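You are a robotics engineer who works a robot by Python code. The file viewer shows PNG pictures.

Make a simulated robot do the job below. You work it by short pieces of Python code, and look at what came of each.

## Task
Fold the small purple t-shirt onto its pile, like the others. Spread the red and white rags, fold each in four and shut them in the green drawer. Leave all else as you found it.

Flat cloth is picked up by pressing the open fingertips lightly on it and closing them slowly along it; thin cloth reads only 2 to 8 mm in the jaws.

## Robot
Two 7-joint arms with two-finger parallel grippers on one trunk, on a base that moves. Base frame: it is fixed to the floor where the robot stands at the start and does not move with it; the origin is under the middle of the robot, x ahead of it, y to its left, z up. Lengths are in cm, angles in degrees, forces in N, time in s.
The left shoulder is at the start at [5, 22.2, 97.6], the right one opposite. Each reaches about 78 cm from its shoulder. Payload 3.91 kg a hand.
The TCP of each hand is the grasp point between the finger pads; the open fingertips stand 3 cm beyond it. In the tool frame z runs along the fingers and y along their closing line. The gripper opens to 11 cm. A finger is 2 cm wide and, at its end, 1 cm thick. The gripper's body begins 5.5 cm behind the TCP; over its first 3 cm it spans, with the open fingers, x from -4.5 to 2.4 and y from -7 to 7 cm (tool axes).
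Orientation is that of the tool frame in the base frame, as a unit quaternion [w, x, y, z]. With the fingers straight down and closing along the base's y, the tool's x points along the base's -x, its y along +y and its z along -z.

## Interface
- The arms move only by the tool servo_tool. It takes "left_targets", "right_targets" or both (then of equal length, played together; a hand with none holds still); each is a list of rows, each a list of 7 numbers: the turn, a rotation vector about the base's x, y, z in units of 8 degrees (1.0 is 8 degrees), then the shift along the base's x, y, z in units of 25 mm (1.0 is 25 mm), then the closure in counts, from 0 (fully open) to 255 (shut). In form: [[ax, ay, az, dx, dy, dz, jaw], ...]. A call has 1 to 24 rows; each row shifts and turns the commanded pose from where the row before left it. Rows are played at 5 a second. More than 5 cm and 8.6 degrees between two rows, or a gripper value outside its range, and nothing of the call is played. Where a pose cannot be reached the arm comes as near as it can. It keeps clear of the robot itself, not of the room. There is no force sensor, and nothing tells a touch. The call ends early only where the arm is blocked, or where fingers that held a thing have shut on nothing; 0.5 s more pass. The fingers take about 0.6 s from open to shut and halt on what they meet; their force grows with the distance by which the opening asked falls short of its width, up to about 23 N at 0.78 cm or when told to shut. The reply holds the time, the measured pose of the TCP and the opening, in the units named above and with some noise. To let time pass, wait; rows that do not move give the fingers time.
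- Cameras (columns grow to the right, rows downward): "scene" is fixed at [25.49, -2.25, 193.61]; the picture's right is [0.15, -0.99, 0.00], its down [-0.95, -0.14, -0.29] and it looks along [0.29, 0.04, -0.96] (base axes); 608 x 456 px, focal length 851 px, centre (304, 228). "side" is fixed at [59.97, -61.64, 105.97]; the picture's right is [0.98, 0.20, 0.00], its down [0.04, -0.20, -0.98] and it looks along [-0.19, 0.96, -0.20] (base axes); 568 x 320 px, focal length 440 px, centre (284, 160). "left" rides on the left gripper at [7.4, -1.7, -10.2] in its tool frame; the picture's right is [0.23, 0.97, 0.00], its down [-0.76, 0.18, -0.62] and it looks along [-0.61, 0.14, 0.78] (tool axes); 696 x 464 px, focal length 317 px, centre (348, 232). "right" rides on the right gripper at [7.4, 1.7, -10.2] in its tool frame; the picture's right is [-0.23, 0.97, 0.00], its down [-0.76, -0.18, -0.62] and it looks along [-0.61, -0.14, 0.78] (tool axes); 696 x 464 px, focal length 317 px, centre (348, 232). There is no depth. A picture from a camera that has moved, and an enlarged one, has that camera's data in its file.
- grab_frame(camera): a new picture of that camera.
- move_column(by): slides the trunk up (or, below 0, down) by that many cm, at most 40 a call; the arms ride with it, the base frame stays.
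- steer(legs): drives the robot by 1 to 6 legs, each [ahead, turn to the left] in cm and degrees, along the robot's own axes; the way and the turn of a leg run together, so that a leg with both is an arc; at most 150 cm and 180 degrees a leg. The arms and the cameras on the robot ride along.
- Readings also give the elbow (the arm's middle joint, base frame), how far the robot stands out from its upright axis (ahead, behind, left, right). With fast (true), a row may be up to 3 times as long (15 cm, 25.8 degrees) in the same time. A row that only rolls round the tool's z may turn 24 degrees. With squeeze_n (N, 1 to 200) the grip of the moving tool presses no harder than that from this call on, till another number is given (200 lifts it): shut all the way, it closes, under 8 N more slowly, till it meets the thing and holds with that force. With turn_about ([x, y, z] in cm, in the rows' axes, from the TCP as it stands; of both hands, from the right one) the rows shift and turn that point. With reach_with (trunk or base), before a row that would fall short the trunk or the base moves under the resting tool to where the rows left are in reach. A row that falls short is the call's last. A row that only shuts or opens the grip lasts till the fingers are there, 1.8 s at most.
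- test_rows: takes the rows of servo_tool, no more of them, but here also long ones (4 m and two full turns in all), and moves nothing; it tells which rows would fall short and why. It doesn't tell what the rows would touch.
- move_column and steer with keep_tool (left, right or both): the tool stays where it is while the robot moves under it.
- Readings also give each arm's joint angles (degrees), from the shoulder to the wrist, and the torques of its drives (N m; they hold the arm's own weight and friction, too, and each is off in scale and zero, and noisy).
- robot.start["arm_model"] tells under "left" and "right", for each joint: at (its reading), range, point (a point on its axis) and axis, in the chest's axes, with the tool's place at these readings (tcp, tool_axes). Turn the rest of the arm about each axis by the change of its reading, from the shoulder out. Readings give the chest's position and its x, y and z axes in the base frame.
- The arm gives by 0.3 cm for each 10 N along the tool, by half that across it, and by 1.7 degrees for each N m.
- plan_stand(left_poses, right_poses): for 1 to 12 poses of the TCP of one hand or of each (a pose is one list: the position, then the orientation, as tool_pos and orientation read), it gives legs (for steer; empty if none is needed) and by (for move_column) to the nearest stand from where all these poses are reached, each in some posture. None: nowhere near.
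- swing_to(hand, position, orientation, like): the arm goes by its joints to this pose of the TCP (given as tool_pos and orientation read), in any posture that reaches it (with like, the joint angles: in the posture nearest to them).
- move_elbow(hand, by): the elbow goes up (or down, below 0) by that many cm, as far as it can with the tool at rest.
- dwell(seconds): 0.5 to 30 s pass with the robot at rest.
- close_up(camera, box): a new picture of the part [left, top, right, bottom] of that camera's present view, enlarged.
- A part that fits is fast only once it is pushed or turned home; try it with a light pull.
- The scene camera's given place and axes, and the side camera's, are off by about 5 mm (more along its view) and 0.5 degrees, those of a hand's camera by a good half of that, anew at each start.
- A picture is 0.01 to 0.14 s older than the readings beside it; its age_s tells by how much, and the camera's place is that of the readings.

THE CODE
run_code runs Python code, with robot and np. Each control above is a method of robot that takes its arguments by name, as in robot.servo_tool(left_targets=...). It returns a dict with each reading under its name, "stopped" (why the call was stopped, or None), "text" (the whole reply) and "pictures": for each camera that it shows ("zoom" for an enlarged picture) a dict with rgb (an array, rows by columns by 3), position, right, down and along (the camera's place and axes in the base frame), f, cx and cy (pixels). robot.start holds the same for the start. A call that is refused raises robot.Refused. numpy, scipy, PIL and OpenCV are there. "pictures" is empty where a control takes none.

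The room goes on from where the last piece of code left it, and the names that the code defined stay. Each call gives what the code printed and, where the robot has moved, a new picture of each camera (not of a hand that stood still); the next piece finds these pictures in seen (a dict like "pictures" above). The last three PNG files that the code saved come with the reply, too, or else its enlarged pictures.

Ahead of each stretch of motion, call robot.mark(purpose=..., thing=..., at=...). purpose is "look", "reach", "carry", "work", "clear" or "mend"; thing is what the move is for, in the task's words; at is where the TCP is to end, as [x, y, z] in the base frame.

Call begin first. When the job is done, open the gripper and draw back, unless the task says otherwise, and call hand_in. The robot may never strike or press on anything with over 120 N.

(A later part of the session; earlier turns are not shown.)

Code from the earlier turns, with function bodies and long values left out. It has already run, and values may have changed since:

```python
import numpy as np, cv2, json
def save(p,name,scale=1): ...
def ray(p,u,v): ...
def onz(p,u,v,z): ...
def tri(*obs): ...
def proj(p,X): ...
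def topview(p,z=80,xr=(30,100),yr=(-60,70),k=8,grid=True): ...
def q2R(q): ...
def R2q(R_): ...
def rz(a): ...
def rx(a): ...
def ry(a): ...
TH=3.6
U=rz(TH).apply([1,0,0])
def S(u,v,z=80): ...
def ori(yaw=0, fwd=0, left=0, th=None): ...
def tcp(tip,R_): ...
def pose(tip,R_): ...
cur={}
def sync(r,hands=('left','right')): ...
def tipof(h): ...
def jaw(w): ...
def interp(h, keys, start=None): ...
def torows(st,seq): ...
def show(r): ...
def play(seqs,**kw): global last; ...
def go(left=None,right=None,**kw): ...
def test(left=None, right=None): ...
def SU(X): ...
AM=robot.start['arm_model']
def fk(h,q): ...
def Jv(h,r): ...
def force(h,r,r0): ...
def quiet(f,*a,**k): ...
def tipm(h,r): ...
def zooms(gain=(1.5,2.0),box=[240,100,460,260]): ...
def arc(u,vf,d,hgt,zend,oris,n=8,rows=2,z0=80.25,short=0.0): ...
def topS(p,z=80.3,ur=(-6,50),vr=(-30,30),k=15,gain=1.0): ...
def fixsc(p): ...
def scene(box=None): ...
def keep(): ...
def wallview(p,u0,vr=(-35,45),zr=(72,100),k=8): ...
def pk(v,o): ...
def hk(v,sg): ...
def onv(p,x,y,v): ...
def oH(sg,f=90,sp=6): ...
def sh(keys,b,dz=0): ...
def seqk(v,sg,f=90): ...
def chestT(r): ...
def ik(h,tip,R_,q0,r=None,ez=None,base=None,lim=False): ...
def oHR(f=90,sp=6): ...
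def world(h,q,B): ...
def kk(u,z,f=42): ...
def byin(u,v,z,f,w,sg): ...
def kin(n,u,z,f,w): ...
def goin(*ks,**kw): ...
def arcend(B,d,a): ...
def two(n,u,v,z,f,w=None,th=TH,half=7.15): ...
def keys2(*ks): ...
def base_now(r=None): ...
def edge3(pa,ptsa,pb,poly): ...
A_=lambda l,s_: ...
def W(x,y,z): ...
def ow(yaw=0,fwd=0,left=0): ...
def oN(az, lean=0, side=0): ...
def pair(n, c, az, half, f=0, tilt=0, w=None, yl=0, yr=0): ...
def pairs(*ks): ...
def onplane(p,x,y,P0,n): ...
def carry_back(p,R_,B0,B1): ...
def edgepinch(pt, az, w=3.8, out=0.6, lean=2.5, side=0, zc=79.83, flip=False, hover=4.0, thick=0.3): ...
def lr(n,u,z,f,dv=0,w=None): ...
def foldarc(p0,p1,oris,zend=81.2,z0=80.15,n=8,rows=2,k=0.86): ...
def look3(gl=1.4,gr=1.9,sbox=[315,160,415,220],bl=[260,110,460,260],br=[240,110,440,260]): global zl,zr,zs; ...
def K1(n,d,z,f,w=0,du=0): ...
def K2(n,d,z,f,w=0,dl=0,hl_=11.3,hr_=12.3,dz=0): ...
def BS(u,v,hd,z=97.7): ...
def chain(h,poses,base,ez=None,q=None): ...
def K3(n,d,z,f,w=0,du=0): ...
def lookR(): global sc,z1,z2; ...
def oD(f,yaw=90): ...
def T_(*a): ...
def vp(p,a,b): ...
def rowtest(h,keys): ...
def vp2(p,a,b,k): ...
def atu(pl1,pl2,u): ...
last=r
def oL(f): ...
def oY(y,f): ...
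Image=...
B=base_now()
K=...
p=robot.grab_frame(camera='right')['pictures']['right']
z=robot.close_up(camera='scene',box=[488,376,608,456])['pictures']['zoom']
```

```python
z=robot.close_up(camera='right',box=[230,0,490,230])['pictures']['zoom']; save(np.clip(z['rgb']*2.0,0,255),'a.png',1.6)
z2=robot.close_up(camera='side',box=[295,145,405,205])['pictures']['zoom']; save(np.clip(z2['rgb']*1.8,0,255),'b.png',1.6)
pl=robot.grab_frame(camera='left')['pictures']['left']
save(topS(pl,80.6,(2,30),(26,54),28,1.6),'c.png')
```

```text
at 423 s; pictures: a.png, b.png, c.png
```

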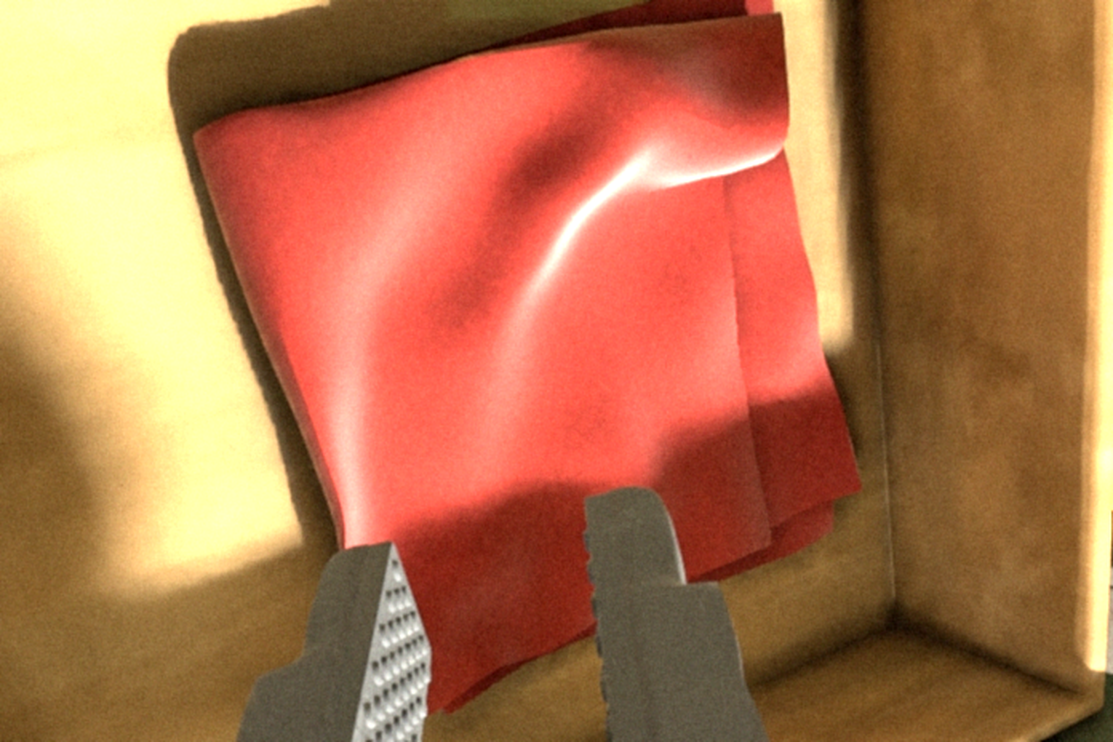

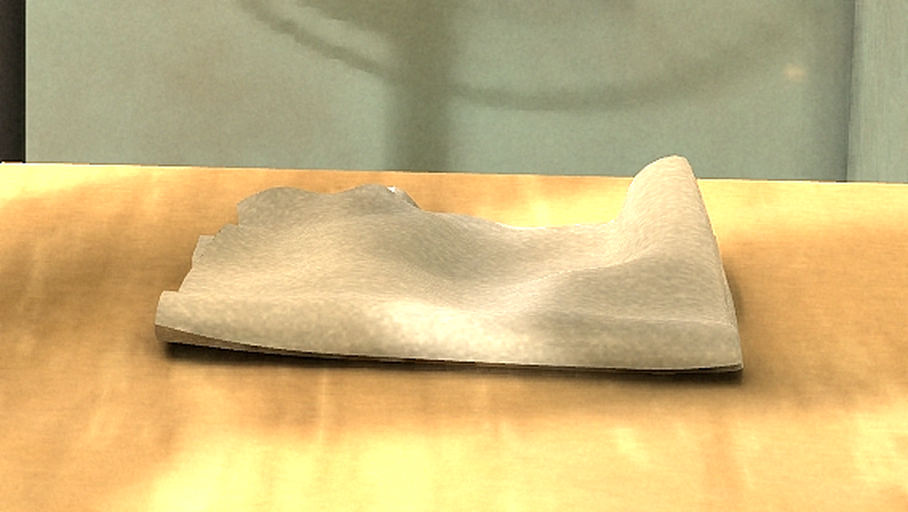

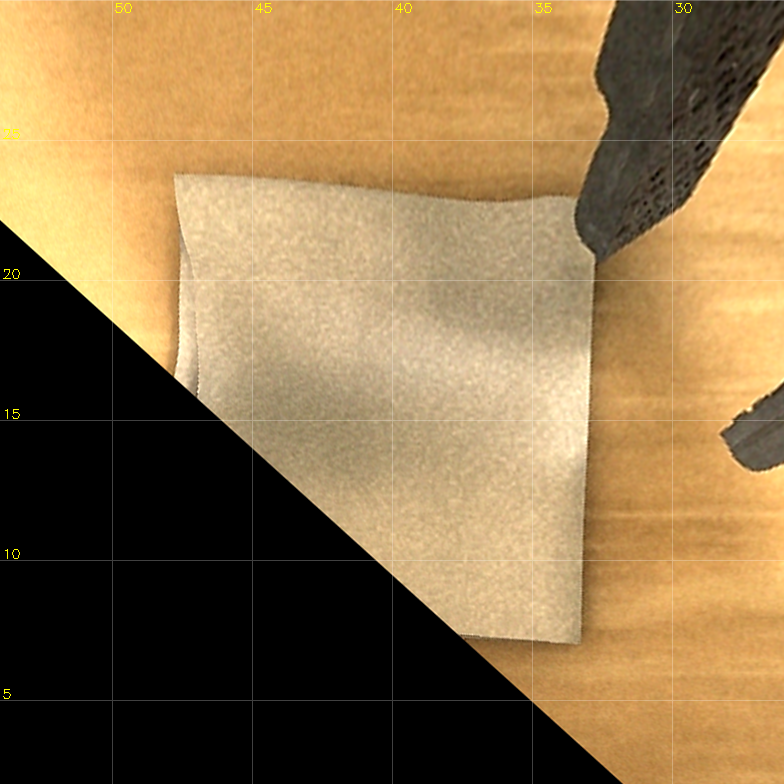

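```python
Rs=ori(180,22,-16)
K1=[(5,S(-15,-41.5,73),ori(180,18,-18),0),(3,S(-13.6,-43,69.7),Rs,0),(6,S(-7.2,-43.3,69.5),Rs,0),(3,S(-8,-42.5,73.5),Rs,0),(4,S(-13,-37,81),ori(180,12,-20),0)]
print(rowtest('right',K1))
chain('right',[(str(i),k[1],k[2]) for i,k in enumerate(K1)],base_now(),ez=98)
for k in K1:
    R_=k[2]; t=tcp(k[1],R_)
    print([np.round(SU(t+R_.apply(x)),1) for x in ([9.5,1.7,-8.5],[9.5,1.7,-12],[2.4,7,-5.5],[2.4,-7,-5.5],[-4.5,7,-5.5],[-4.5,-7,-5.5])])
```

```text
every row is in reach
   right 0 [  86.  108.  -97.  119. -110.   60.   -6.] 0.0 [-50. -29.  98.]
   right 1 [  83.  105. -101.  112. -108.   48.   -9.] 0.0 [-48. -30.  98.]
   right 2 [  57.   93.  -74.  105. -109.   49.   -2.] 0.01 [-42. -32.  98.]
   right 3 [  78.   96.  -88.  109. -107.   57.   -4.] 0.0 [-44. -32.  98.]
   right 4 [  90.  100.  -82.  126. -106.   86.    4.] 0.0 [-46. -31.  98.]
[array([ -9.5, -38.8,  86.7]), array([-10.6, -37.8,  89.9]), array([-15.3, -45.4,  83.6]), array([-15.3, -32.1,  79.2]), array([-21.9, -46.1,  81.5]), array([-21.9, -32.8,  77.2])]
[array([ -9.1, -40.7,  83.8]), array([-10.4, -39.8,  87. ]), array([-14.6, -47.3,  80.1]), array([-14.6, -33.8,  76.2]), array([-21. , -48. ,  77.6]), array([-21. , -34.6,  73.7])]
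[array([ -2.7, -41. ,  83.6]), array([ -4. , -40.1,  86.8]), array([ -8.2, -47.6,  79.9]), array([ -8.2, -34.2,  76. ]), array([-14.6, -48.3,  77.4]), array([-14.6, -34.9,  73.5])]
[array([ -3.5, -40.2,  87.6]), array([ -4.8, -39.3,  90.8]), array([ -9. , -46.8,  83.9]), array([ -9. , -33.4,  80. ]), array([-15.4, -47.5,  81.4]), array([-15.4, -34.1,  77.5])]
[array([ -6.1, -34.1,  94. ]), array([ -6.8, -32.9,  97.2]), array([-12.4, -40.6,  91.7]), array([-12.4, -27.4,  86.9]), array([-19.2, -41. ,  90.3]), array([-19.2, -27.9,  85.5])]
at 423 s; pictures: scene, side
```

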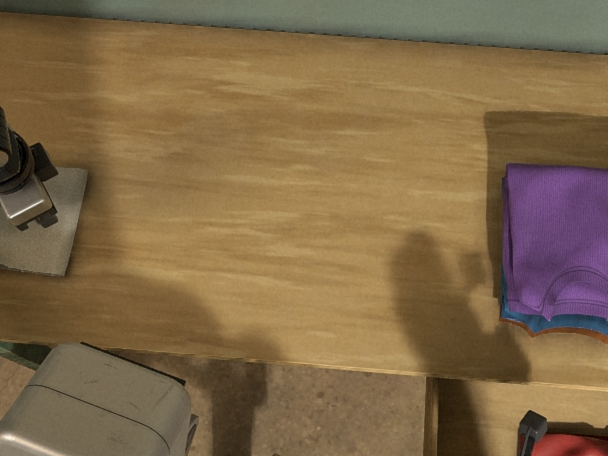

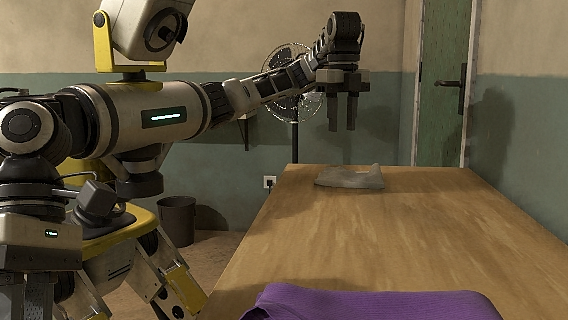

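```python
Rs=ori(180,25,-16)
K1=[(5,S(-15,-41.5,73),ori(180,20,-18),0),(3,S(-13.6,-43,69.7),Rs,0),(6,S(-7.4,-43.3,69.5),Rs,0)]
K2=[(3,S(-7.6,-42.8,73.5),Rs,0),(4,S(-13,-37,81),ori(180,12,-20),0)]
robot.mark(purpose="work",thing="red rag",at=[float(x) for x in tcp(K1[-1][1],K1[-1][2])])
r=go(right=K1)
p1=robot.grab_frame(camera='right')['pictures']['right']
robot.mark(purpose="clear",thing="red rag",at=[float(x) for x in tcp(K2[-1][1],K2[-1][2])])
r=go(right=K2)
p=robot.grab_frame(camera='right')['pictures']['right']
save(np.clip(p1['rgb']*1.8,0,255),'b.png',1.2)
z=robot.close_up(camera='right',box=[200,0,500,260])['pictures']['zoom']; save(np.clip(z['rgb']*2.0,0,255),'a.png',1.6)
save(topS(p,68.3,(-30,0),(-55,-25),28,2.0),'c.png')
```

```text
t 426.7 stopped None chest z 97.5
  left tip [53.73 35.53 92.98] err [-0.11 -0.01 -0.02] 0.4 w 3.67 q [121.0, 66.6, -91.0, 113.4, 113.2, -109.7, 15.4] tau [8.1, -3.07, 5.1, -1.33, -0.16, 0.09, -0.16] elb [41.6, 59.6, 104.5]
  right tip [ 38.   -42.84  69.56] err [-0.36  0.04  0.05] 0.7 w 0.0 q [87.0, 95.9, -104.3, 106.5, -109.6, 46.1, -4.3] tau [4.04, 0.07, 4.58, -0.22, -0.27, -0.58, 0.01] elb [0.9, -33.5, 97.1]
t 428.6 stopped None chest z 97.72
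  left tip [53.73 35.52 92.96] err [-0.11 -0.02 -0.04] 0.4 w 3.67 q [120.1, 66.8, -90.4, 113.7, 112.9, -109.6, 15.4] tau [8.17, -2.75, 5.23, -1.59, -0.15, 0.01, -0.17] elb [41.7, 59.6, 104.5]
  right tip [ 31.92 -36.94  81.01] err [-0.46  0.    0.  ] 0.8 w 0.0 q [99.8, 101.9, -90.9, 127.1, -107.3, 86.7, 2.6] tau [2.88, -2.3, 4.3, -0.88, -0.53, -0.24, 0.04] elb [-1.8, -32.4, 97.0]
at 429 s; pictures: scene, right, side, b.png, a.png, c.png
```

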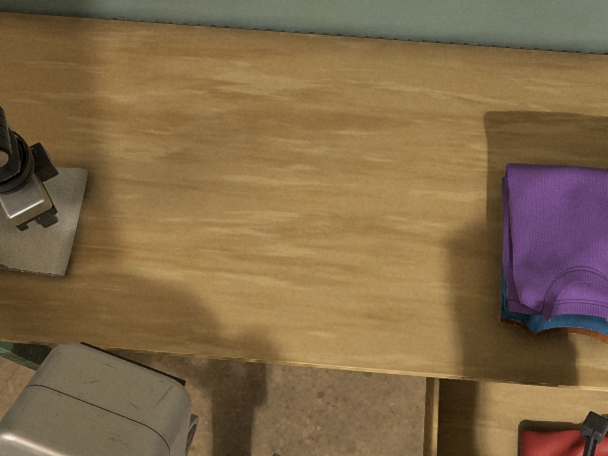

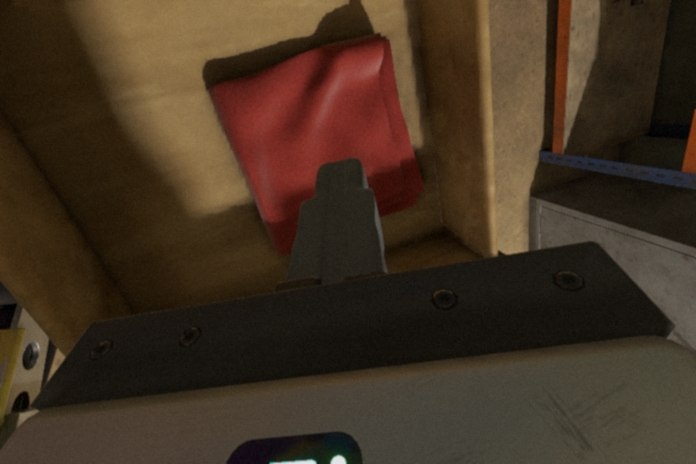

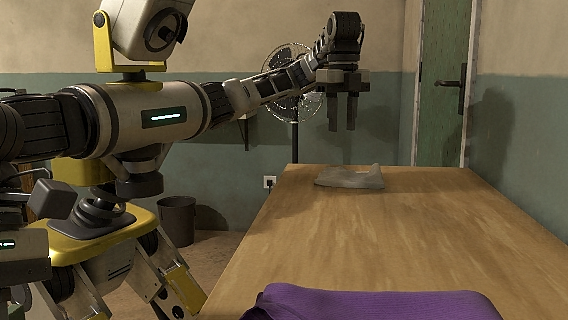

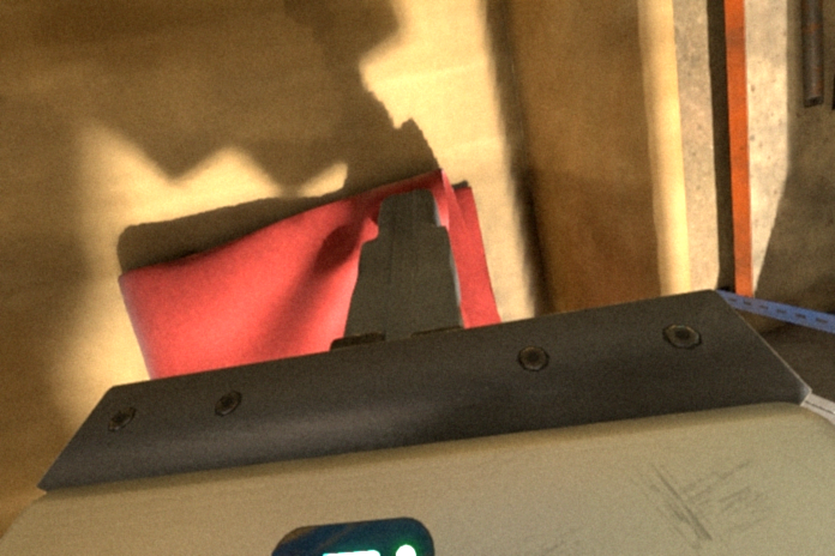

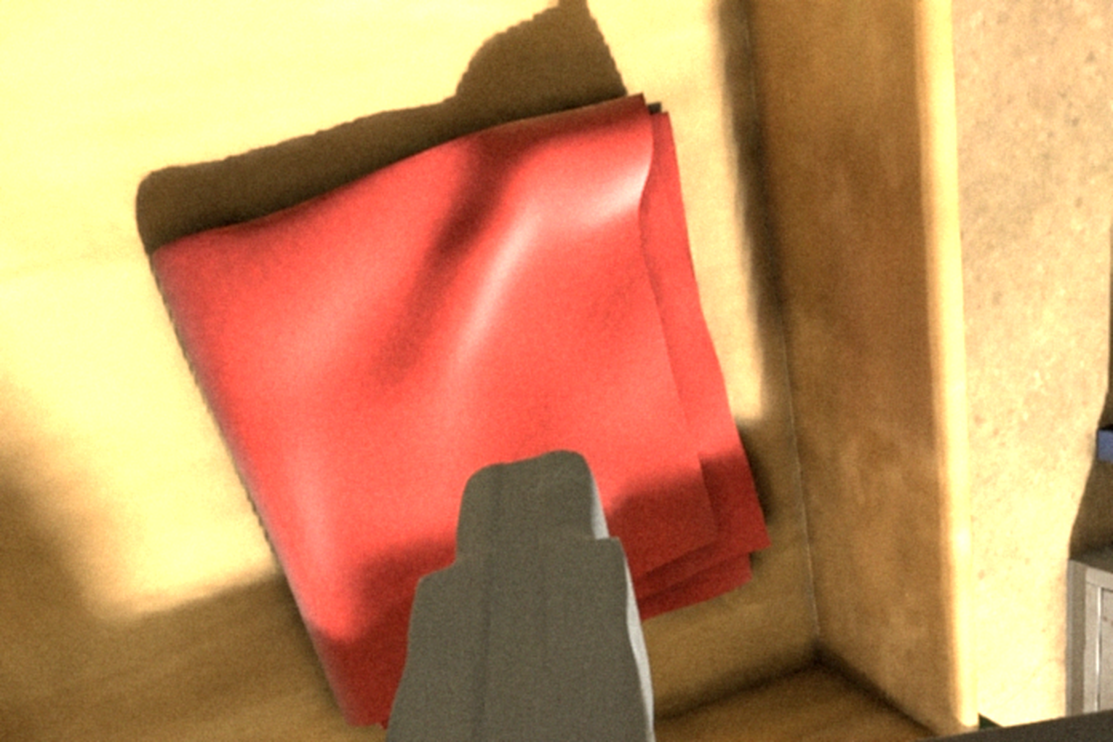

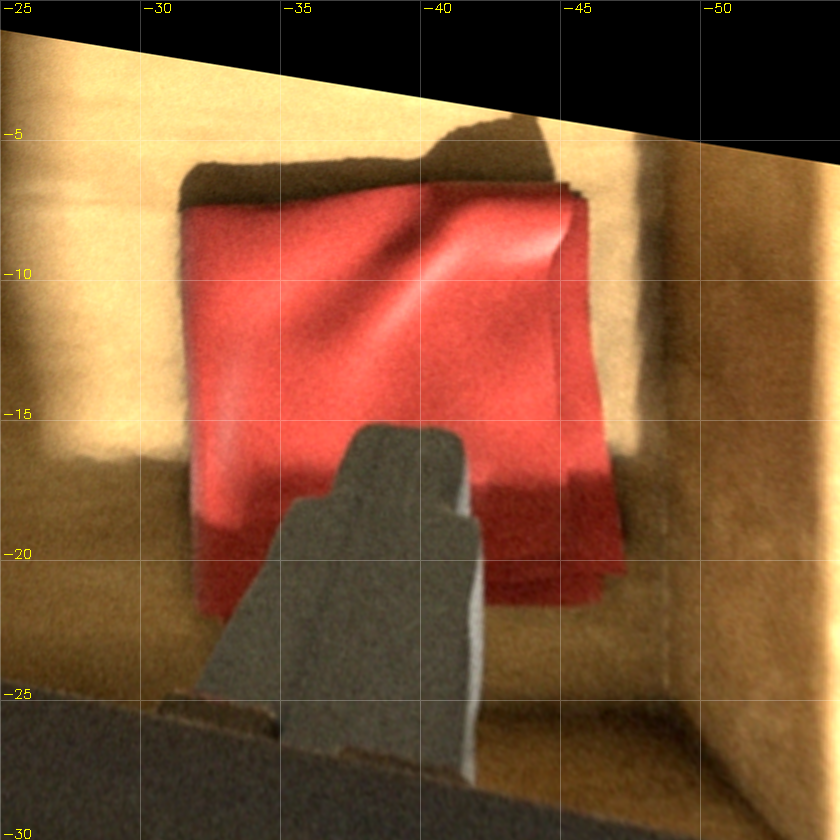

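```python
z=robot.close_up(camera='scene',box=[468,150,608,350])['pictures']['zoom']; save(np.clip(z['rgb']*1.5,0,255),'a.png',1.6)
z2=robot.close_up(camera='side',box=[220,230,540,320])['pictures']['zoom']; save(np.clip(z2['rgb']*1.8,0,255),'b.png',2)
old=np.array(Image.open('/tmp/scene.png'))[150:350,468:608]; new=seen['scene']['rgb'][150:350,468:608]
save(np.clip(np.hstack([old,new])*1.5,0,255),'c.png',4)
```

```text
at 429 s; pictures: a.png, b.png, c.png
```

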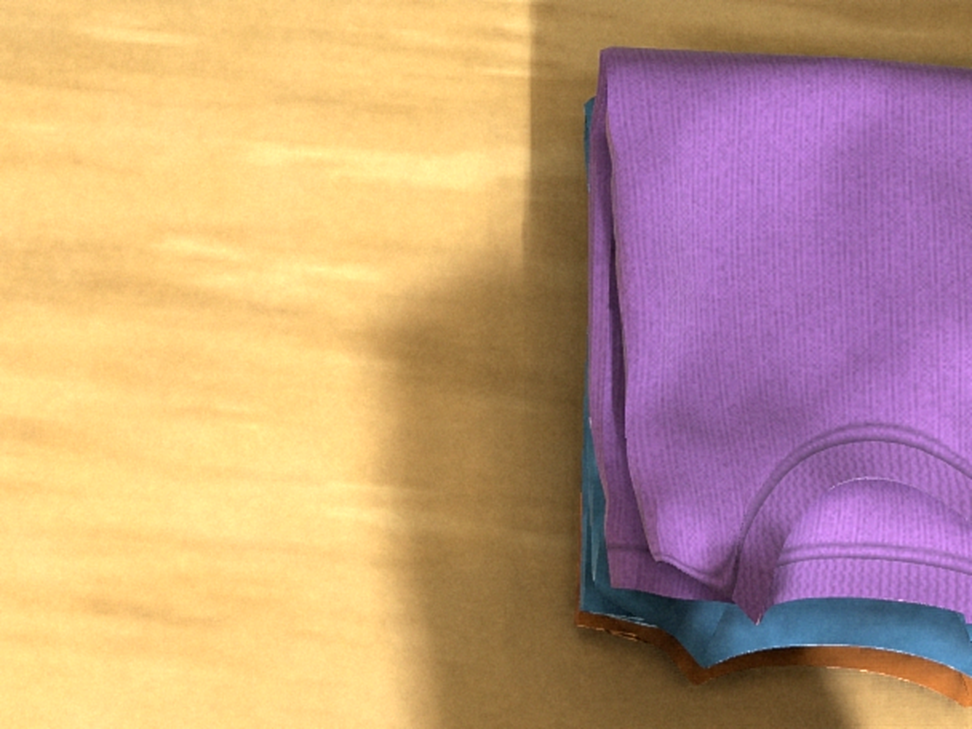

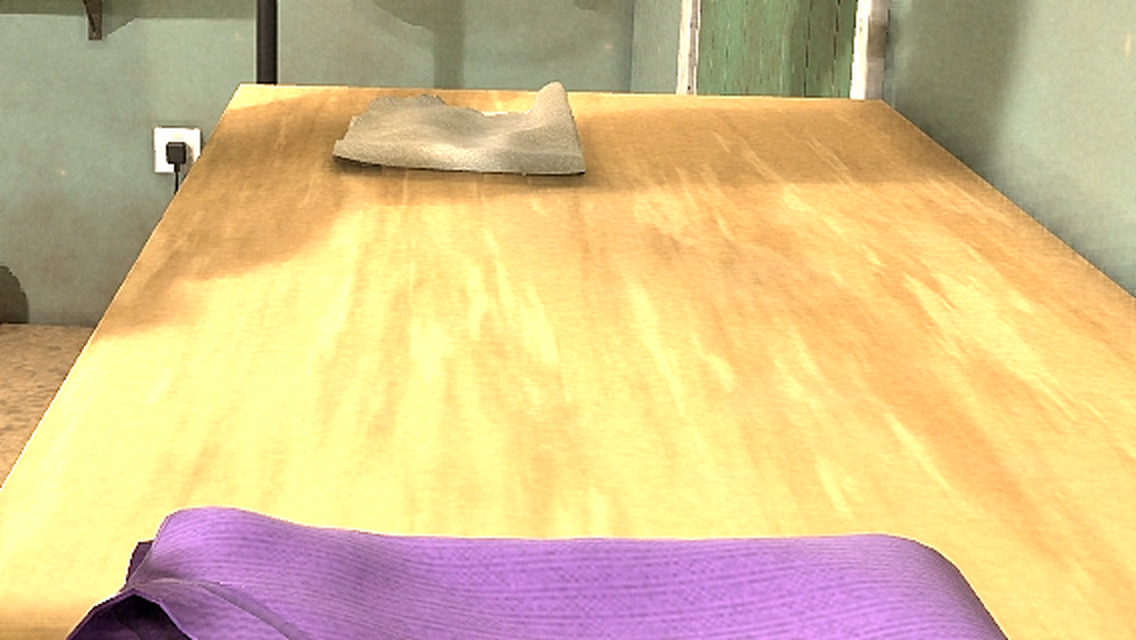

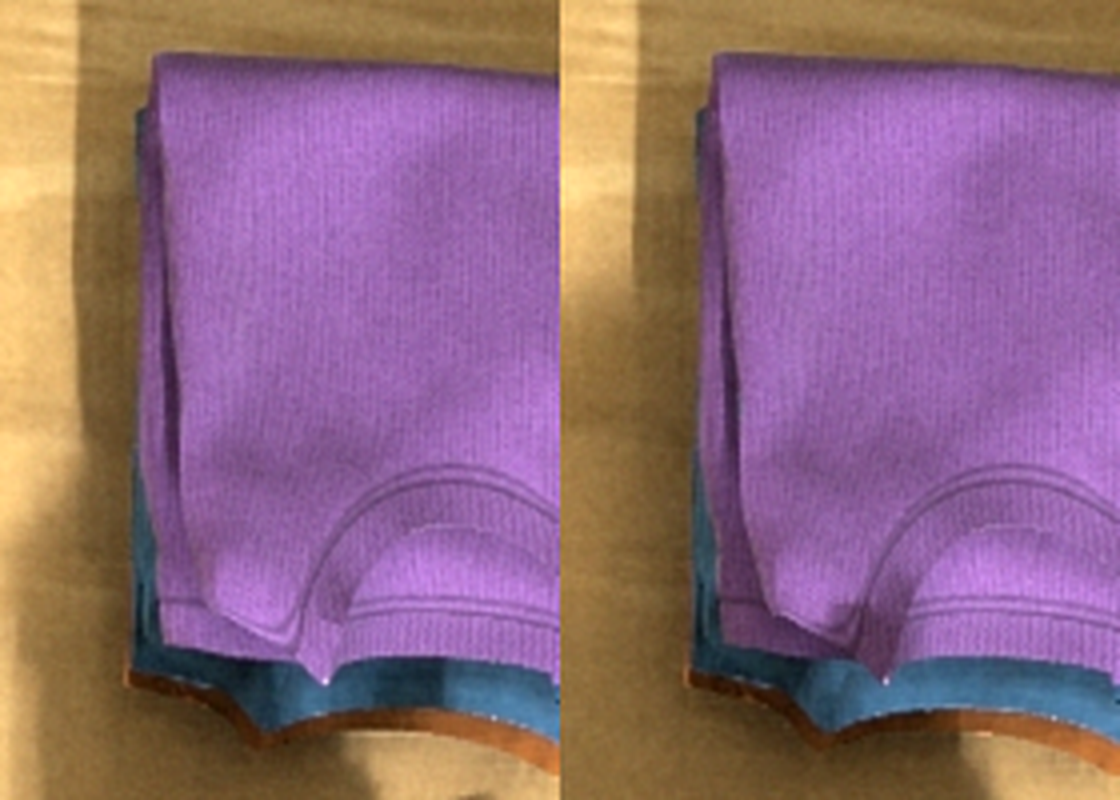

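```python
print(r['text'])
sc=seen['scene']
for px in [(88,169),(66,276)]:
    print(np.round(SU(onz(sc,px[0],px[1],81.0)),2))
print(np.round(SU(pl['position']),1))
```

```text
clock: 428.6
left_tool_pos: [53.73, 35.53, 95.96]
left_orientation: [0.0, 0.437, 0.9, -0.001]
left_grip_width: 3.67
left_joint angles: [120.1, 66.8, -90.4, 113.7, 112.9, -109.6, 15.4]
left_joint torques: [8.17, -2.75, 5.23, -1.59, -0.15, 0.01, -0.17]
left_elbow: [41.7, 59.6, 104.5]
right_tool_pos: [31.2, -35.98, 83.76]
right_orientation: [0.17, 0.977, 0.049, 0.115]
right_grip_width: 0.0
right_joint angles: [99.8, 101.9, -90.9, 127.1, -107.3, 86.7, 2.6]
right_joint torques: [2.88, -2.3, 4.3, -0.88, -0.53, -0.24, 0.04]
right_elbow: [-1.8, -32.4, 97.0]
right joints allow a turn about the tool's z of: [170.0, -170.0]
trunk travel left (down, up): [-21.9, 26.3]
robot x, y, heading: [11.83, 17.46, -16.3]
stands out: [40.0, 29.0, 55.0, 58.0]
chest position: [11.86, 17.5, 97.72]
chest axes: [[0.9596, -0.2813, 0.0], [0.2813, 0.9596, 0.0001], [0.0, -0.0001, 1.0]]
[22.43 32.   81.  ]
[ 6.8  32.56 81.  ]
[  7.2  39.1 106.1]
at 429 s; pictures: none, as the robot has not moved
```

```python
print(np.array(AM['left']['range']))
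B0=base_now()
for d,a in [(0,-65),(8,-45),(10,-55),(12,-50),(14,-60),(12,-70)]:
    B=arcend(B0,d,a); print('arc',d,a,np.round(SU(W(B[0],B[1],0)),1),round(B[2]-TH,1))
    for ln in (10,25):
        poses=[('hi',S(-15,-9,86),oY(0,0)),('mid',S(-15,-24.5,78),oY(0,ln)),('end',S(-15,-32.3,71.2),oY(0,ln)),('out',S(-15,-35.5,73.5),oY(0,ln))]
        q=np.array(last['left_joint angles']); s=''
        for nm,t_,R_ in poses:
            q,e,el=ik('left',t_,R_,q,base=B,lim=True); s+=f' {nm} {q.astype(int).tolist()} e{e} ez{el[2]:.0f}|'
        print('  ',ln,s)
```

```text
[[ -66.  170.]
 [ -23.  147.]
 [-147.  147.]
 [   2.  144.]
 [-164.  164.]
 [-115.  115.]
 [-172.  172.]]
arc 0 -65 [-30.   18.6   0. ] -84.9
   10  hi [132, 41, -109, 132, 120, -78, 167] e0.0 ez113| mid [110, 25, -115, 89, 117, -81, 140] e0.0 ez106| end [98, 14, -116, 61, 115, -81, 126] e0.0 ez101| out [97, 8, -115, 46, 117, -87, 119] e0.0 ez100|
   25  hi [132, 41, -109, 132, 120, -78, 167] e0.0 ez113| mid [103, 19, -113, 71, 125, -96, 132] e0.0 ez104| end [89, -2, -116, 25, 121, -102, 109] e0.01 ez96| out [88, -9, -114, 8, 118, -106, 101] e1.73 ez96|
arc 8 -45 [-24.3  13.4   0. ] -64.9
   10  hi [149, 6, -114, 122, 142, -56, 151] e0.0 ez123| mid [120, -11, -124, 77, 140, -71, 131] e0.0 ez111| end [100, -23, -129, 42, 135, -80, 119] e0.0 ez101| out [87, -23, -91, 29, 93, -95, 118] e1.03 ez96|
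   25  hi [149, 6, -114, 122, 142, -56, 151] e0.0 ez123| mid [110, -17, -124, 56, 144, -92, 123] e0.0 ez106| end [83, -23, -90, 27, 95, -102, 117] e2.79 ez94| out [86, -23, -90, 26, 97, -101, 115] e4.87 ez96|
arc 10 -55 [-23.5  11.5   0. ] -74.9
   10  hi [162, 8, -122, 131, 154, -48, 149] e0.0 ez126| mid [130, -4, -134, 93, 149, -60, 133] e0.0 ez116| end [113, -11, -139, 68, 146, -65, 125] e0.0 ez107| out [110, -14, -138, 55, 147, -73, 120] e0.0 ez106|
   25  hi [162, 8, -122, 131, 154, -48, 149] e0.0 ez126| mid [120, -7, -133, 77, 154, -79, 126] e0.0 ez111| end [99, -17, -139, 41, 150, -90, 116] e0.0 ez101| out [87, -23, -104, 12, 110, -107, 111] e0.39 ez96|
arc 12 -50 [-21.8  10.4   0. ] -69.9
   10  hi [164, 2, -118, 128, 160, -47, 145] e0.0 ez126| mid [132, -13, -133, 89, 154, -60, 130] e0.0 ez116| end [113, -21, -140, 63, 151, -66, 123] e0.0 ez107| out [109, -23, -140, 49, 151, -75, 118] e0.0 ez105|
   25  hi [164, 2, -118, 128, 160, -47, 145] e0.0 ez126| mid [121, -15, -133, 72, 158, -80, 125] e0.0 ez111| end [91, -23, -120, 31, 130, -98, 119] e0.01 ez97| out [86, -23, -90, 24, 99, -106, 119] e1.71 ez96|
arc 14 -60 [-21.4   8.4   0. ] -79.9
   10  hi [170, 7, -119, 137, 163, -45, 152] e0.0 ez127| mid [137, -4, -137, 104, 154, -53, 136] e0.0 ez118| end [120, -9, -143, 82, 151, -55, 130] e0.0 ez111| out [119, -10, -142, 73, 152, -63, 126] e0.0 ez110|
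   25  hi [170, 7, -119, 137, 163, -45, 152] e0.0 ez127| mid [126, -4, -136, 90, 158, -71, 131] e0.0 ez114| end [109, -10, -141, 63, 155, -77, 123] e0.0 ez106| out [106, -13, -141, 50, 155, -86, 119] e0.0 ez104|
arc 12 -70 [-23.6   9.4   0. ] -89.9
   10  hi [170, 18, -124, 144, 155, -48, 163] e0.14 ez126| mid [138, 12, -141, 113, 143, -52, 144] e0.0 ez118| end [121, 8, -145, 93, 140, -53, 137] e0.0 ez112| out [120, 8, -143, 85, 142, -60, 132] e0.0 ez111|
   25  hi [170, 18, -124, 144, 155, -48, 163] e0.14 ez126| mid [127, 13, -139, 100, 151, -69, 136] e0.0 ez114| end [112, 7, -141, 77, 148, -73, 127] e0.0 ez107| out [110, 5, -140, 66, 149, -80, 124] e0.0 ez107|
at 429 s; pictures: none, as the robot has not moved
```

```python
B0=base_now()
def ride(B0,B1,t,R_):
    a=B1[2]-B0[2]; d=t-W(B0[0],B0[1],0)
    return W(B1[0],B1[1],0)+rz(a).apply(d), rz(a)*R_
for d,a in [(4,-72),(6,-68)]:
    B=arcend(B0,d,a); print('arc',d,a,np.round(SU(W(B[0],B[1],0)),1),round(B[2]-TH,1))
    pre=(S(4,27,95),ori(35,0,0))
    q=chain('left',[('hover',S(15,34,84),oN(TH+88,5)),('pin',S(15,35.8,80.2),oN(TH+88,5)),('lift',S(14,39,94),oY(0,0)),('pre',*pre)],B0)
    t1,R1=ride(B0,B,*pre); print('  after',np.round(SU(t1),1))
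    chain('left',[('rode',t1,R1),('hi0',S(-14,-11,92),oY(-8,8)),('hi',S(-15,-12,84.5),oY(0,18)),('mid',S(-15,-24.5,78),oY(0,27)),('end',S(-15,-32.3,71.2),oY(0,27)),('out',S(-15,-35,73.5),oY(0,22)),('up',S(-15,-30,84),oY(0,0))],B,q=q)
    t2,R2=ride(B0,B,tipof('right') if callable(tipof) else None,cur['right']['R']); print('  right after',np.round(SU(t2),1))
    Gh_=S(-31.3,-33,70.55)
    chain('right',[('pre',Gh_-oD(50).apply([0,0,6]),oD(50)),('open',Gh_,oD(50)),('mid',Gh_+U*14,oD(50)),('shut',Gh_+U*27.3,oD(50))],B)
```

```text
arc 4 -72 [-27.9  15.5   0. ] -91.9
   left hover [ 112.   66. -100.  117.  101. -100.   68.] 0.0 [  4.  58. 103.]
   left pin [ 109.   71. -103.  119.   96.  -96.   66.] 0.0 [  2.  60. 101.]
   left lift [ 124.   73.  -92.  111.  111. -114.   62.] 0.0 [ -0.  61. 104.]
   left pre [ 133.   55.  -95.  124.  128. -101.  126.] 0.0 [  3.  55. 110.]
  after [ -9.4 -14.2  95. ]
   left rode [ 133.   55.  -95.  124.  128. -101.  126.] 0.0 [ 17.  -5. 110.]
   left hi0 [ 135.   47. -102.  127.  134.  -91.  161.] 0.0 [ 14.  -7. 113.]
   left hi [ 124.   43. -111.  124.  130.  -84.  164.] 0.0 [ 12. -11. 110.]
   left mid [ 107.   30. -115.   87.  127.  -91.  141.] 0.0 [  6. -16. 105.]
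   left end [  95.   17. -117.   57.  124.  -93.  126.] 0.0 [  1. -19.  99.]
   left out [  97.   16. -116.   54.  123.  -93.  124.] 0.0 [ -0. -20. 101.]
   left up [ 118.   34. -112.   97.  112.  -83.  149.] 0.0 [  8. -13. 109.]
  right after [-75.6 -17.9  81. ]
   right pre [ 71.  43. -79.  87. -61.  58.  27.] 0.0 [-70. -10.  90.]
   right open [ 68.  36. -81.  84. -64.  52.  28.] 0.0 [-67. -12.  89.]
   right mid [ 71.  16. -87.  75. -71.  44.  41.] 0.0 [-57. -16.  88.]
   right shut [ 72. -10. -88.  50. -72.  43.  41.] 0.0 [-44. -16.  89.]
arc 6 -68 [-26.7  14.    0. ] -87.9
   left hover [ 112.   66. -100.  117.  101. -100.   68.] 0.0 [  4.  58. 103.]
   left pin [ 109.   71. -103.  119.   96.  -96.   66.] 0.0 [  2.  60. 101.]
   left lift [ 124.   73.  -92.  111.  111. -114.   62.] 0.0 [ -0.  61. 104.]
   left pre [ 133.   55.  -95.  124.  128. -101.  126.] 0.0 [  3.  55. 110.]
  after [ -6.2 -14.4  95. ]
   left rode [ 133.   55.  -95.  124.  128. -101.  126.] 0.0 [ 20.  -3. 110.]
   left hi0 [ 134.   40. -101.  125.  136.  -88.  161.] 0.0 [ 14.  -7. 114.]
   left hi [ 124.   36. -110.  123.  131.  -81.  164.] 0.0 [ 12. -11. 111.]
   left mid [ 107.   23. -115.   86.  129.  -90.  142.] 0.0 [  7. -17. 105.]
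   left end [  95.   11. -117.   56.  126.  -93.  126.] 0.0 [  1. -20.  99.]
   left out [  97.   10. -117.   53.  125.  -93.  125.] 0.0 [ -0. -20. 101.]
   left up [ 119.   28. -112.   96.  114.  -80.  150.] 0.0 [  9. -14. 110.]
  right after [-71.9 -22.6  81. ]
   right pre [ 71.  54. -81.  95. -58.  54.  26.] 0.0 [-71. -10.  92.]
   right open [ 68.  47. -84.  93. -62.  48.  29.] 0.0 [-68. -13.  90.]
   right mid [ 73.  25. -90.  86. -72.  39.  46.] 0.0 [-58. -18.  89.]
   right shut [ 74.   1. -92.  65. -74.  37.  51.] 0.0 [-46. -20.  90.]
at 429 s; pictures: none, as the robot has not moved
```

```python
hv,down,close=edgepinch(S(15.0,33.05,0),TH+88,w=4.0,out=0.8,lean=5,zc=80.15,hover=4.0)
K=[(9,)+hv]
robot.mark(purpose="reach",thing="white rag",at=[float(x) for x in tcp(down[1][1],down[1][2])])
r=go(left=K)
pl=robot.grab_frame(camera='left')['pictures']['left']
save(topS(pl,81.0,(2,30),(26,54),28,1.6),'a.png')
print([ (k[0],None if k[1] is None else np.round(SU(k[1]),2),k[3]) for k in down+close])
```

```text
t 430.9 stopped None chest z 97.67
  left tip [55.73 35.86 83.96] err [-0.13 -0.06 -0.04] 0.1 w 3.98 q [113.1, 66.8, -100.5, 116.9, 101.0, -100.2, 67.5] tau [8.52, -1.79, 5.5, -0.71, -0.31, 0.08, -0.15] elb [42.5, 59.4, 102.6]
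  right tip [ 32.01 -36.95  80.97] err [-0.36  0.   -0.04] 0.6 w 0.0 q [99.7, 101.5, -90.9, 126.9, -107.3, 87.0, 2.6] tau [3.21, -1.75, 3.93, -0.85, -0.45, -0.27, 0.0] elb [-1.7, -32.5, 97.0]
[(3, array([15.04, 34.25, 80.6 ]), 4.0), (2, array([15.04, 34.25, 80.15]), 4.0), (1, None, None), (8, array([15.1 , 35.95, 80.23]), 0.6), (2, None, 0)]
at 431 s; pictures: scene, left, side, a.png
```

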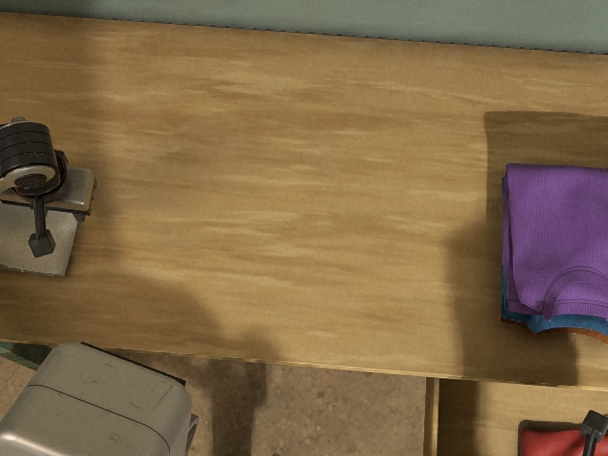

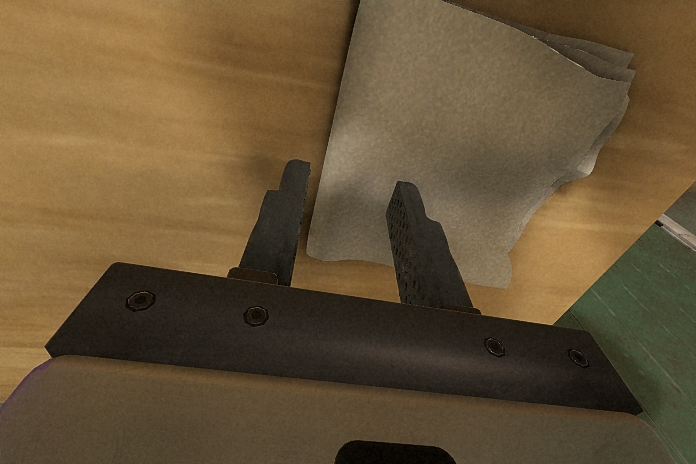

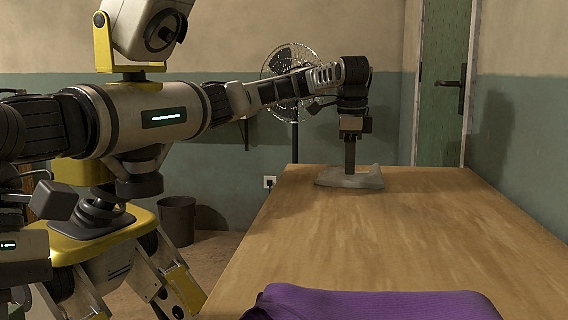

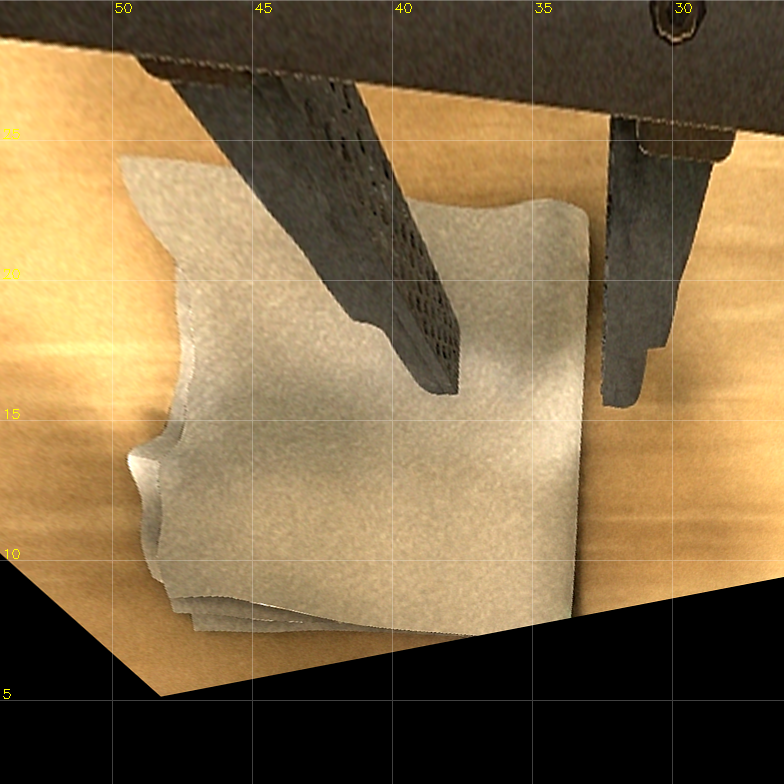

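```python
hv,down,close=edgepinch(S(15.0,33.25,0),TH+88,w=4.0,out=0.8,lean=5,zc=80.15,hover=4.0)
close=[(close[0][0],close[0][1]+W(0,0,0.1),close[0][2],close[0][3]),close[1]]
r=go(left=down+close)
z=robot.close_up(camera='left',box=[200,60,560,320])['pictures']['zoom']; save(np.clip(z['rgb']*1.7,0,255),'a.png',1.4)
z2=robot.close_up(camera='side',box=[295,145,405,205])['pictures']['zoom']; save(np.clip(z2['rgb']*1.8,0,255),'b.png',1.6)
```

```text
t 435.0 stopped None chest z 97.67
  left tip [55.67 37.83 80.62] err [-0.15  0.02  0.29] 0.4 w 0.29 q [108.9, 71.5, -101.7, 119.1, 95.9, -96.8, 65.0] tau [5.63, -1.8, 3.68, 0.08, -0.16, 0.54, -0.25] elb [41.1, 60.9, 100.9]
  right tip [ 31.97 -36.96  80.96] err [-0.4  -0.01 -0.05] 0.6 w 0.0 q [99.7, 101.5, -90.9, 126.9, -107.3, 87.0, 2.6] tau [3.29, -1.63, 4.15, -0.76, -0.43, -0.24, 0.0] elb [-1.7, -32.5, 97.0]
at 435 s; pictures: scene, left, side, a.png, b.png
```

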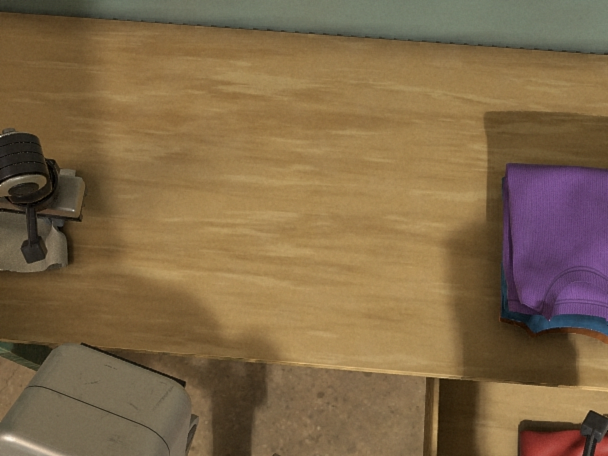

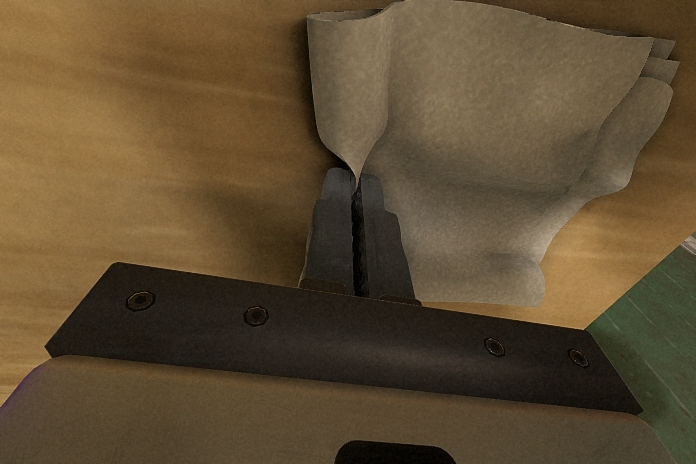

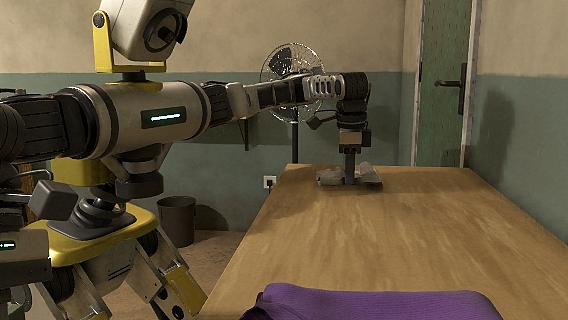

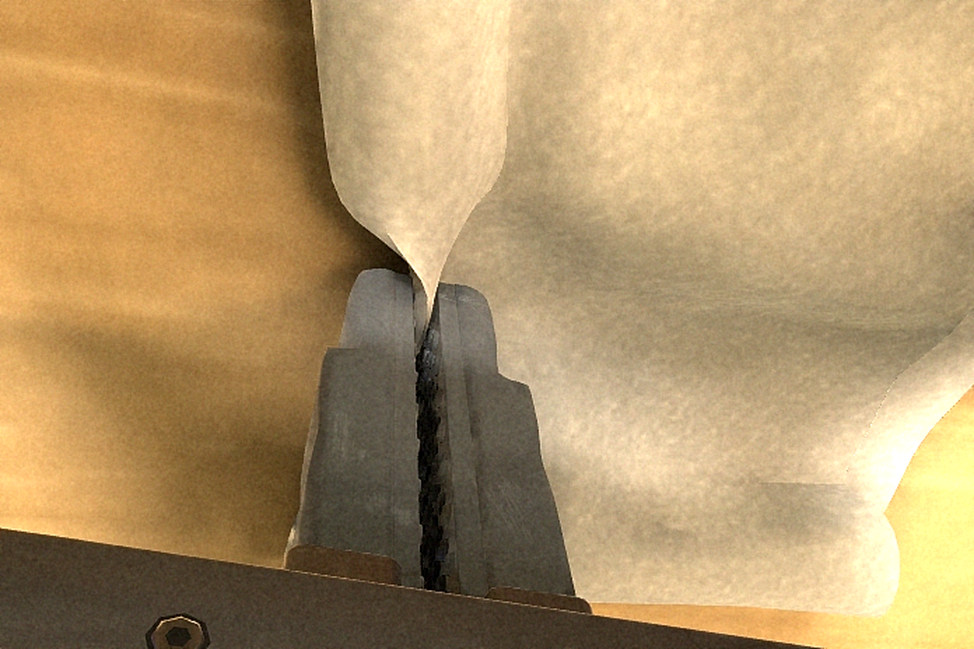

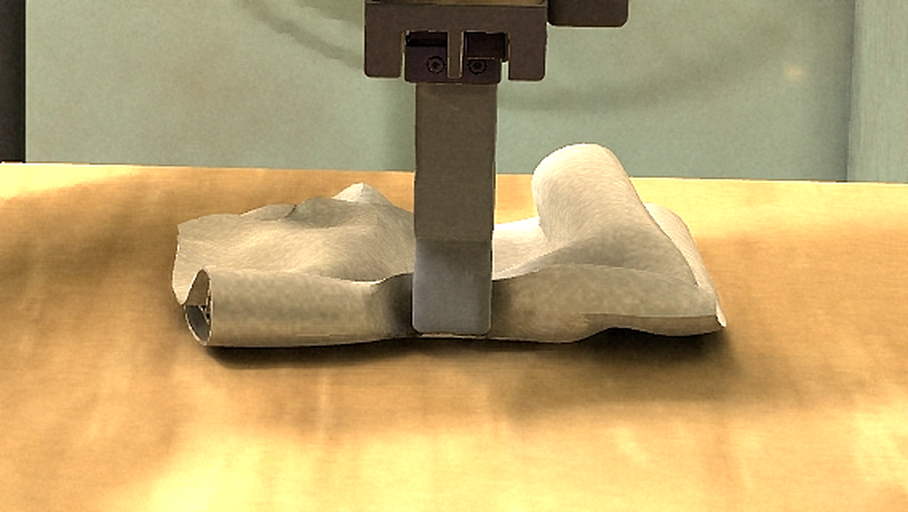

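```python
K=[(3,S(15,37,83),oN(TH+88,4),0),(4,S(15,40,88.5),oY(-1,3),0),(4,S(14.5,41,94.5),ori(0,4,0),0)]
print(rowtest('left',K))
robot.mark(purpose="carry",thing="white rag",at=[float(x) for x in tcp(S(-15,-32.3,71.2),oY(0,27))])
r=go(left=K)
z=robot.close_up(camera='left',box=[150,0,600,300])['pictures']['zoom']; save(np.clip(z['rgb']*1.7,0,255),'a.png',1.4)
z2=robot.close_up(camera='side',box=[285,100,415,200])['pictures']['zoom']; save(np.clip(z2['rgb']*1.8,0,255),'b.png',1.4)
```

```text
every row is in reach
t 437.6 stopped None chest z 97.68
  left tip [54.75 42.63 94.53] err [-0.14 -0.01  0.03] 0.2 w 0.29 q [125.4, 76.5, -91.4, 112.0, 107.8, -115.2, 59.0] tau [6.72, -4.34, 4.86, -1.32, -0.19, 0.13, -0.17] elb [37.9, 62.7, 102.8]
  right tip [ 32.   -36.95  80.97] err [-0.37  0.   -0.04] 0.6 w 0.0 q [99.7, 101.5, -90.9, 126.9, -107.3, 87.0, 2.6] tau [3.26, -1.56, 4.07, -0.63, -0.38, -0.25, 0.0] elb [-1.7, -32.5, 97.0]
at 439 s; pictures: scene, left, side, a.png, b.png
```

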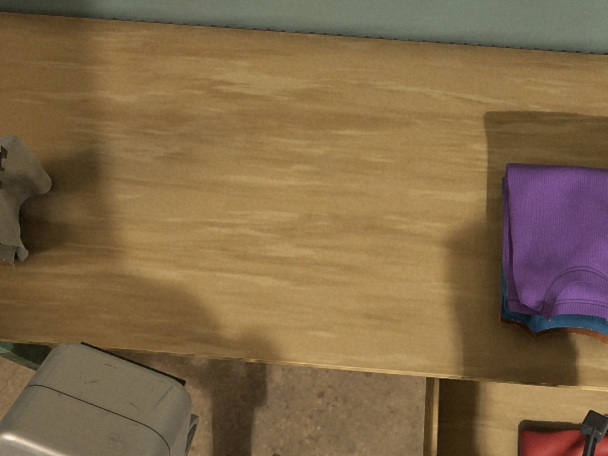

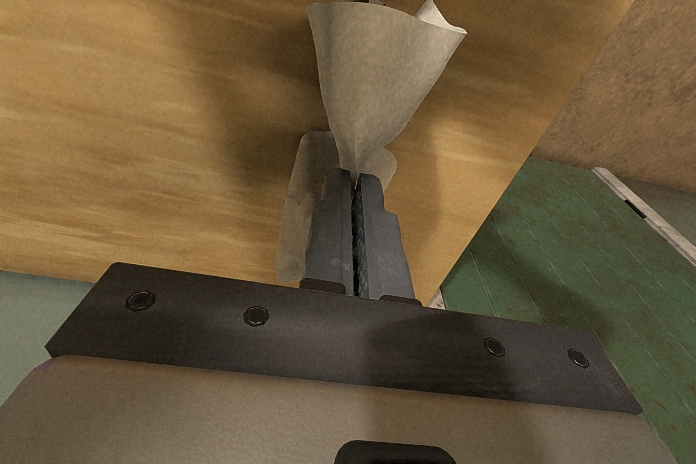

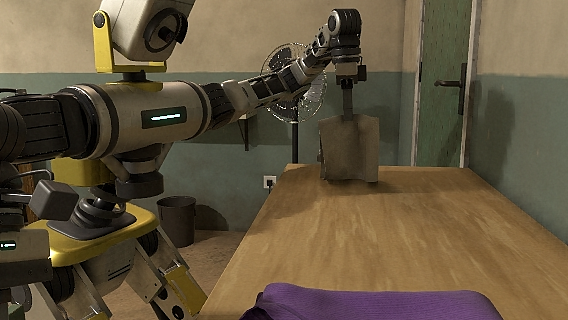

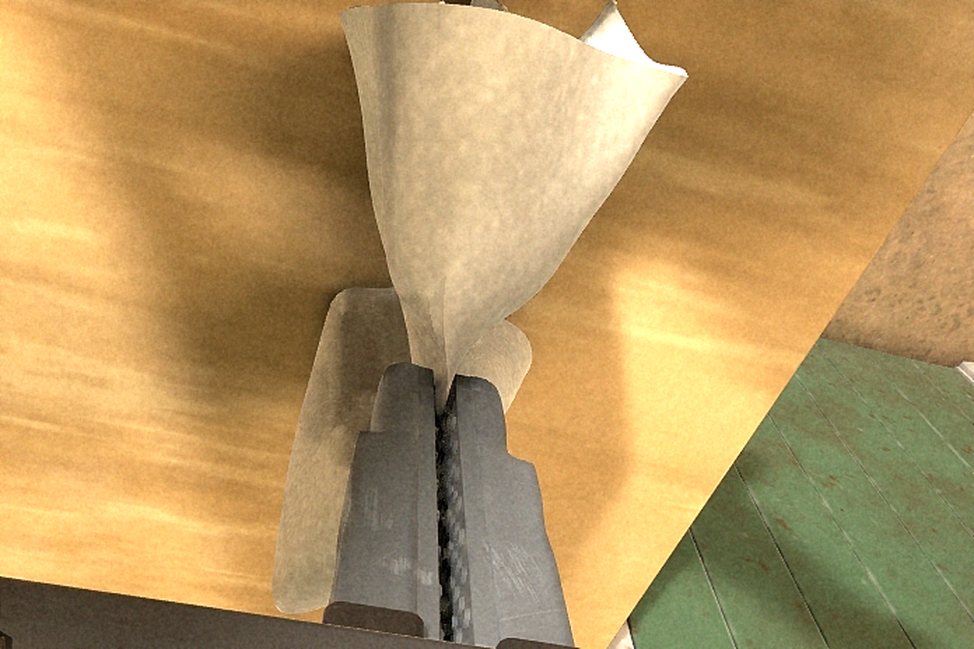

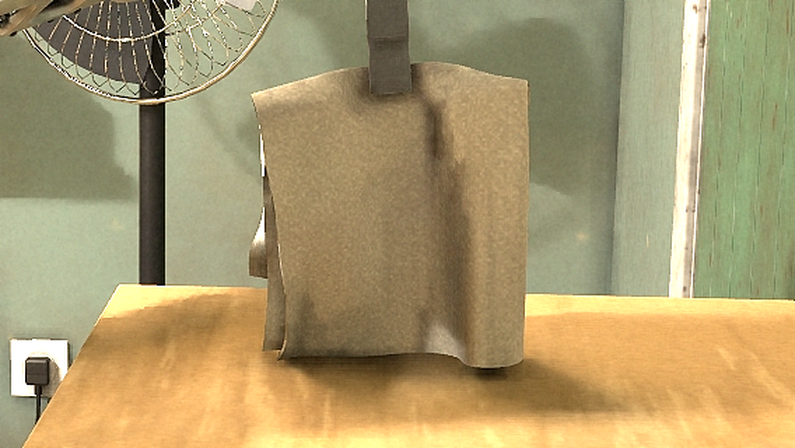

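```python
z2=robot.close_up(camera='side',box=[305,110,385,190])['pictures']['zoom']; save(np.clip(z2['rgb']*2.2,0,255),'b.png',2.6)
z=robot.close_up(camera='scene',box=[0,120,120,280])['pictures']['zoom']; save(np.clip(z['rgb']*2.0,0,255),'a.png',1.8)
z=robot.close_up(camera='left',box=[280,0,500,110])['pictures']['zoom']; save(np.clip(z['rgb']*1.7,0,255),'c.png',1.4)
```

```text
at 439 s; pictures: b.png, a.png, c.png
```

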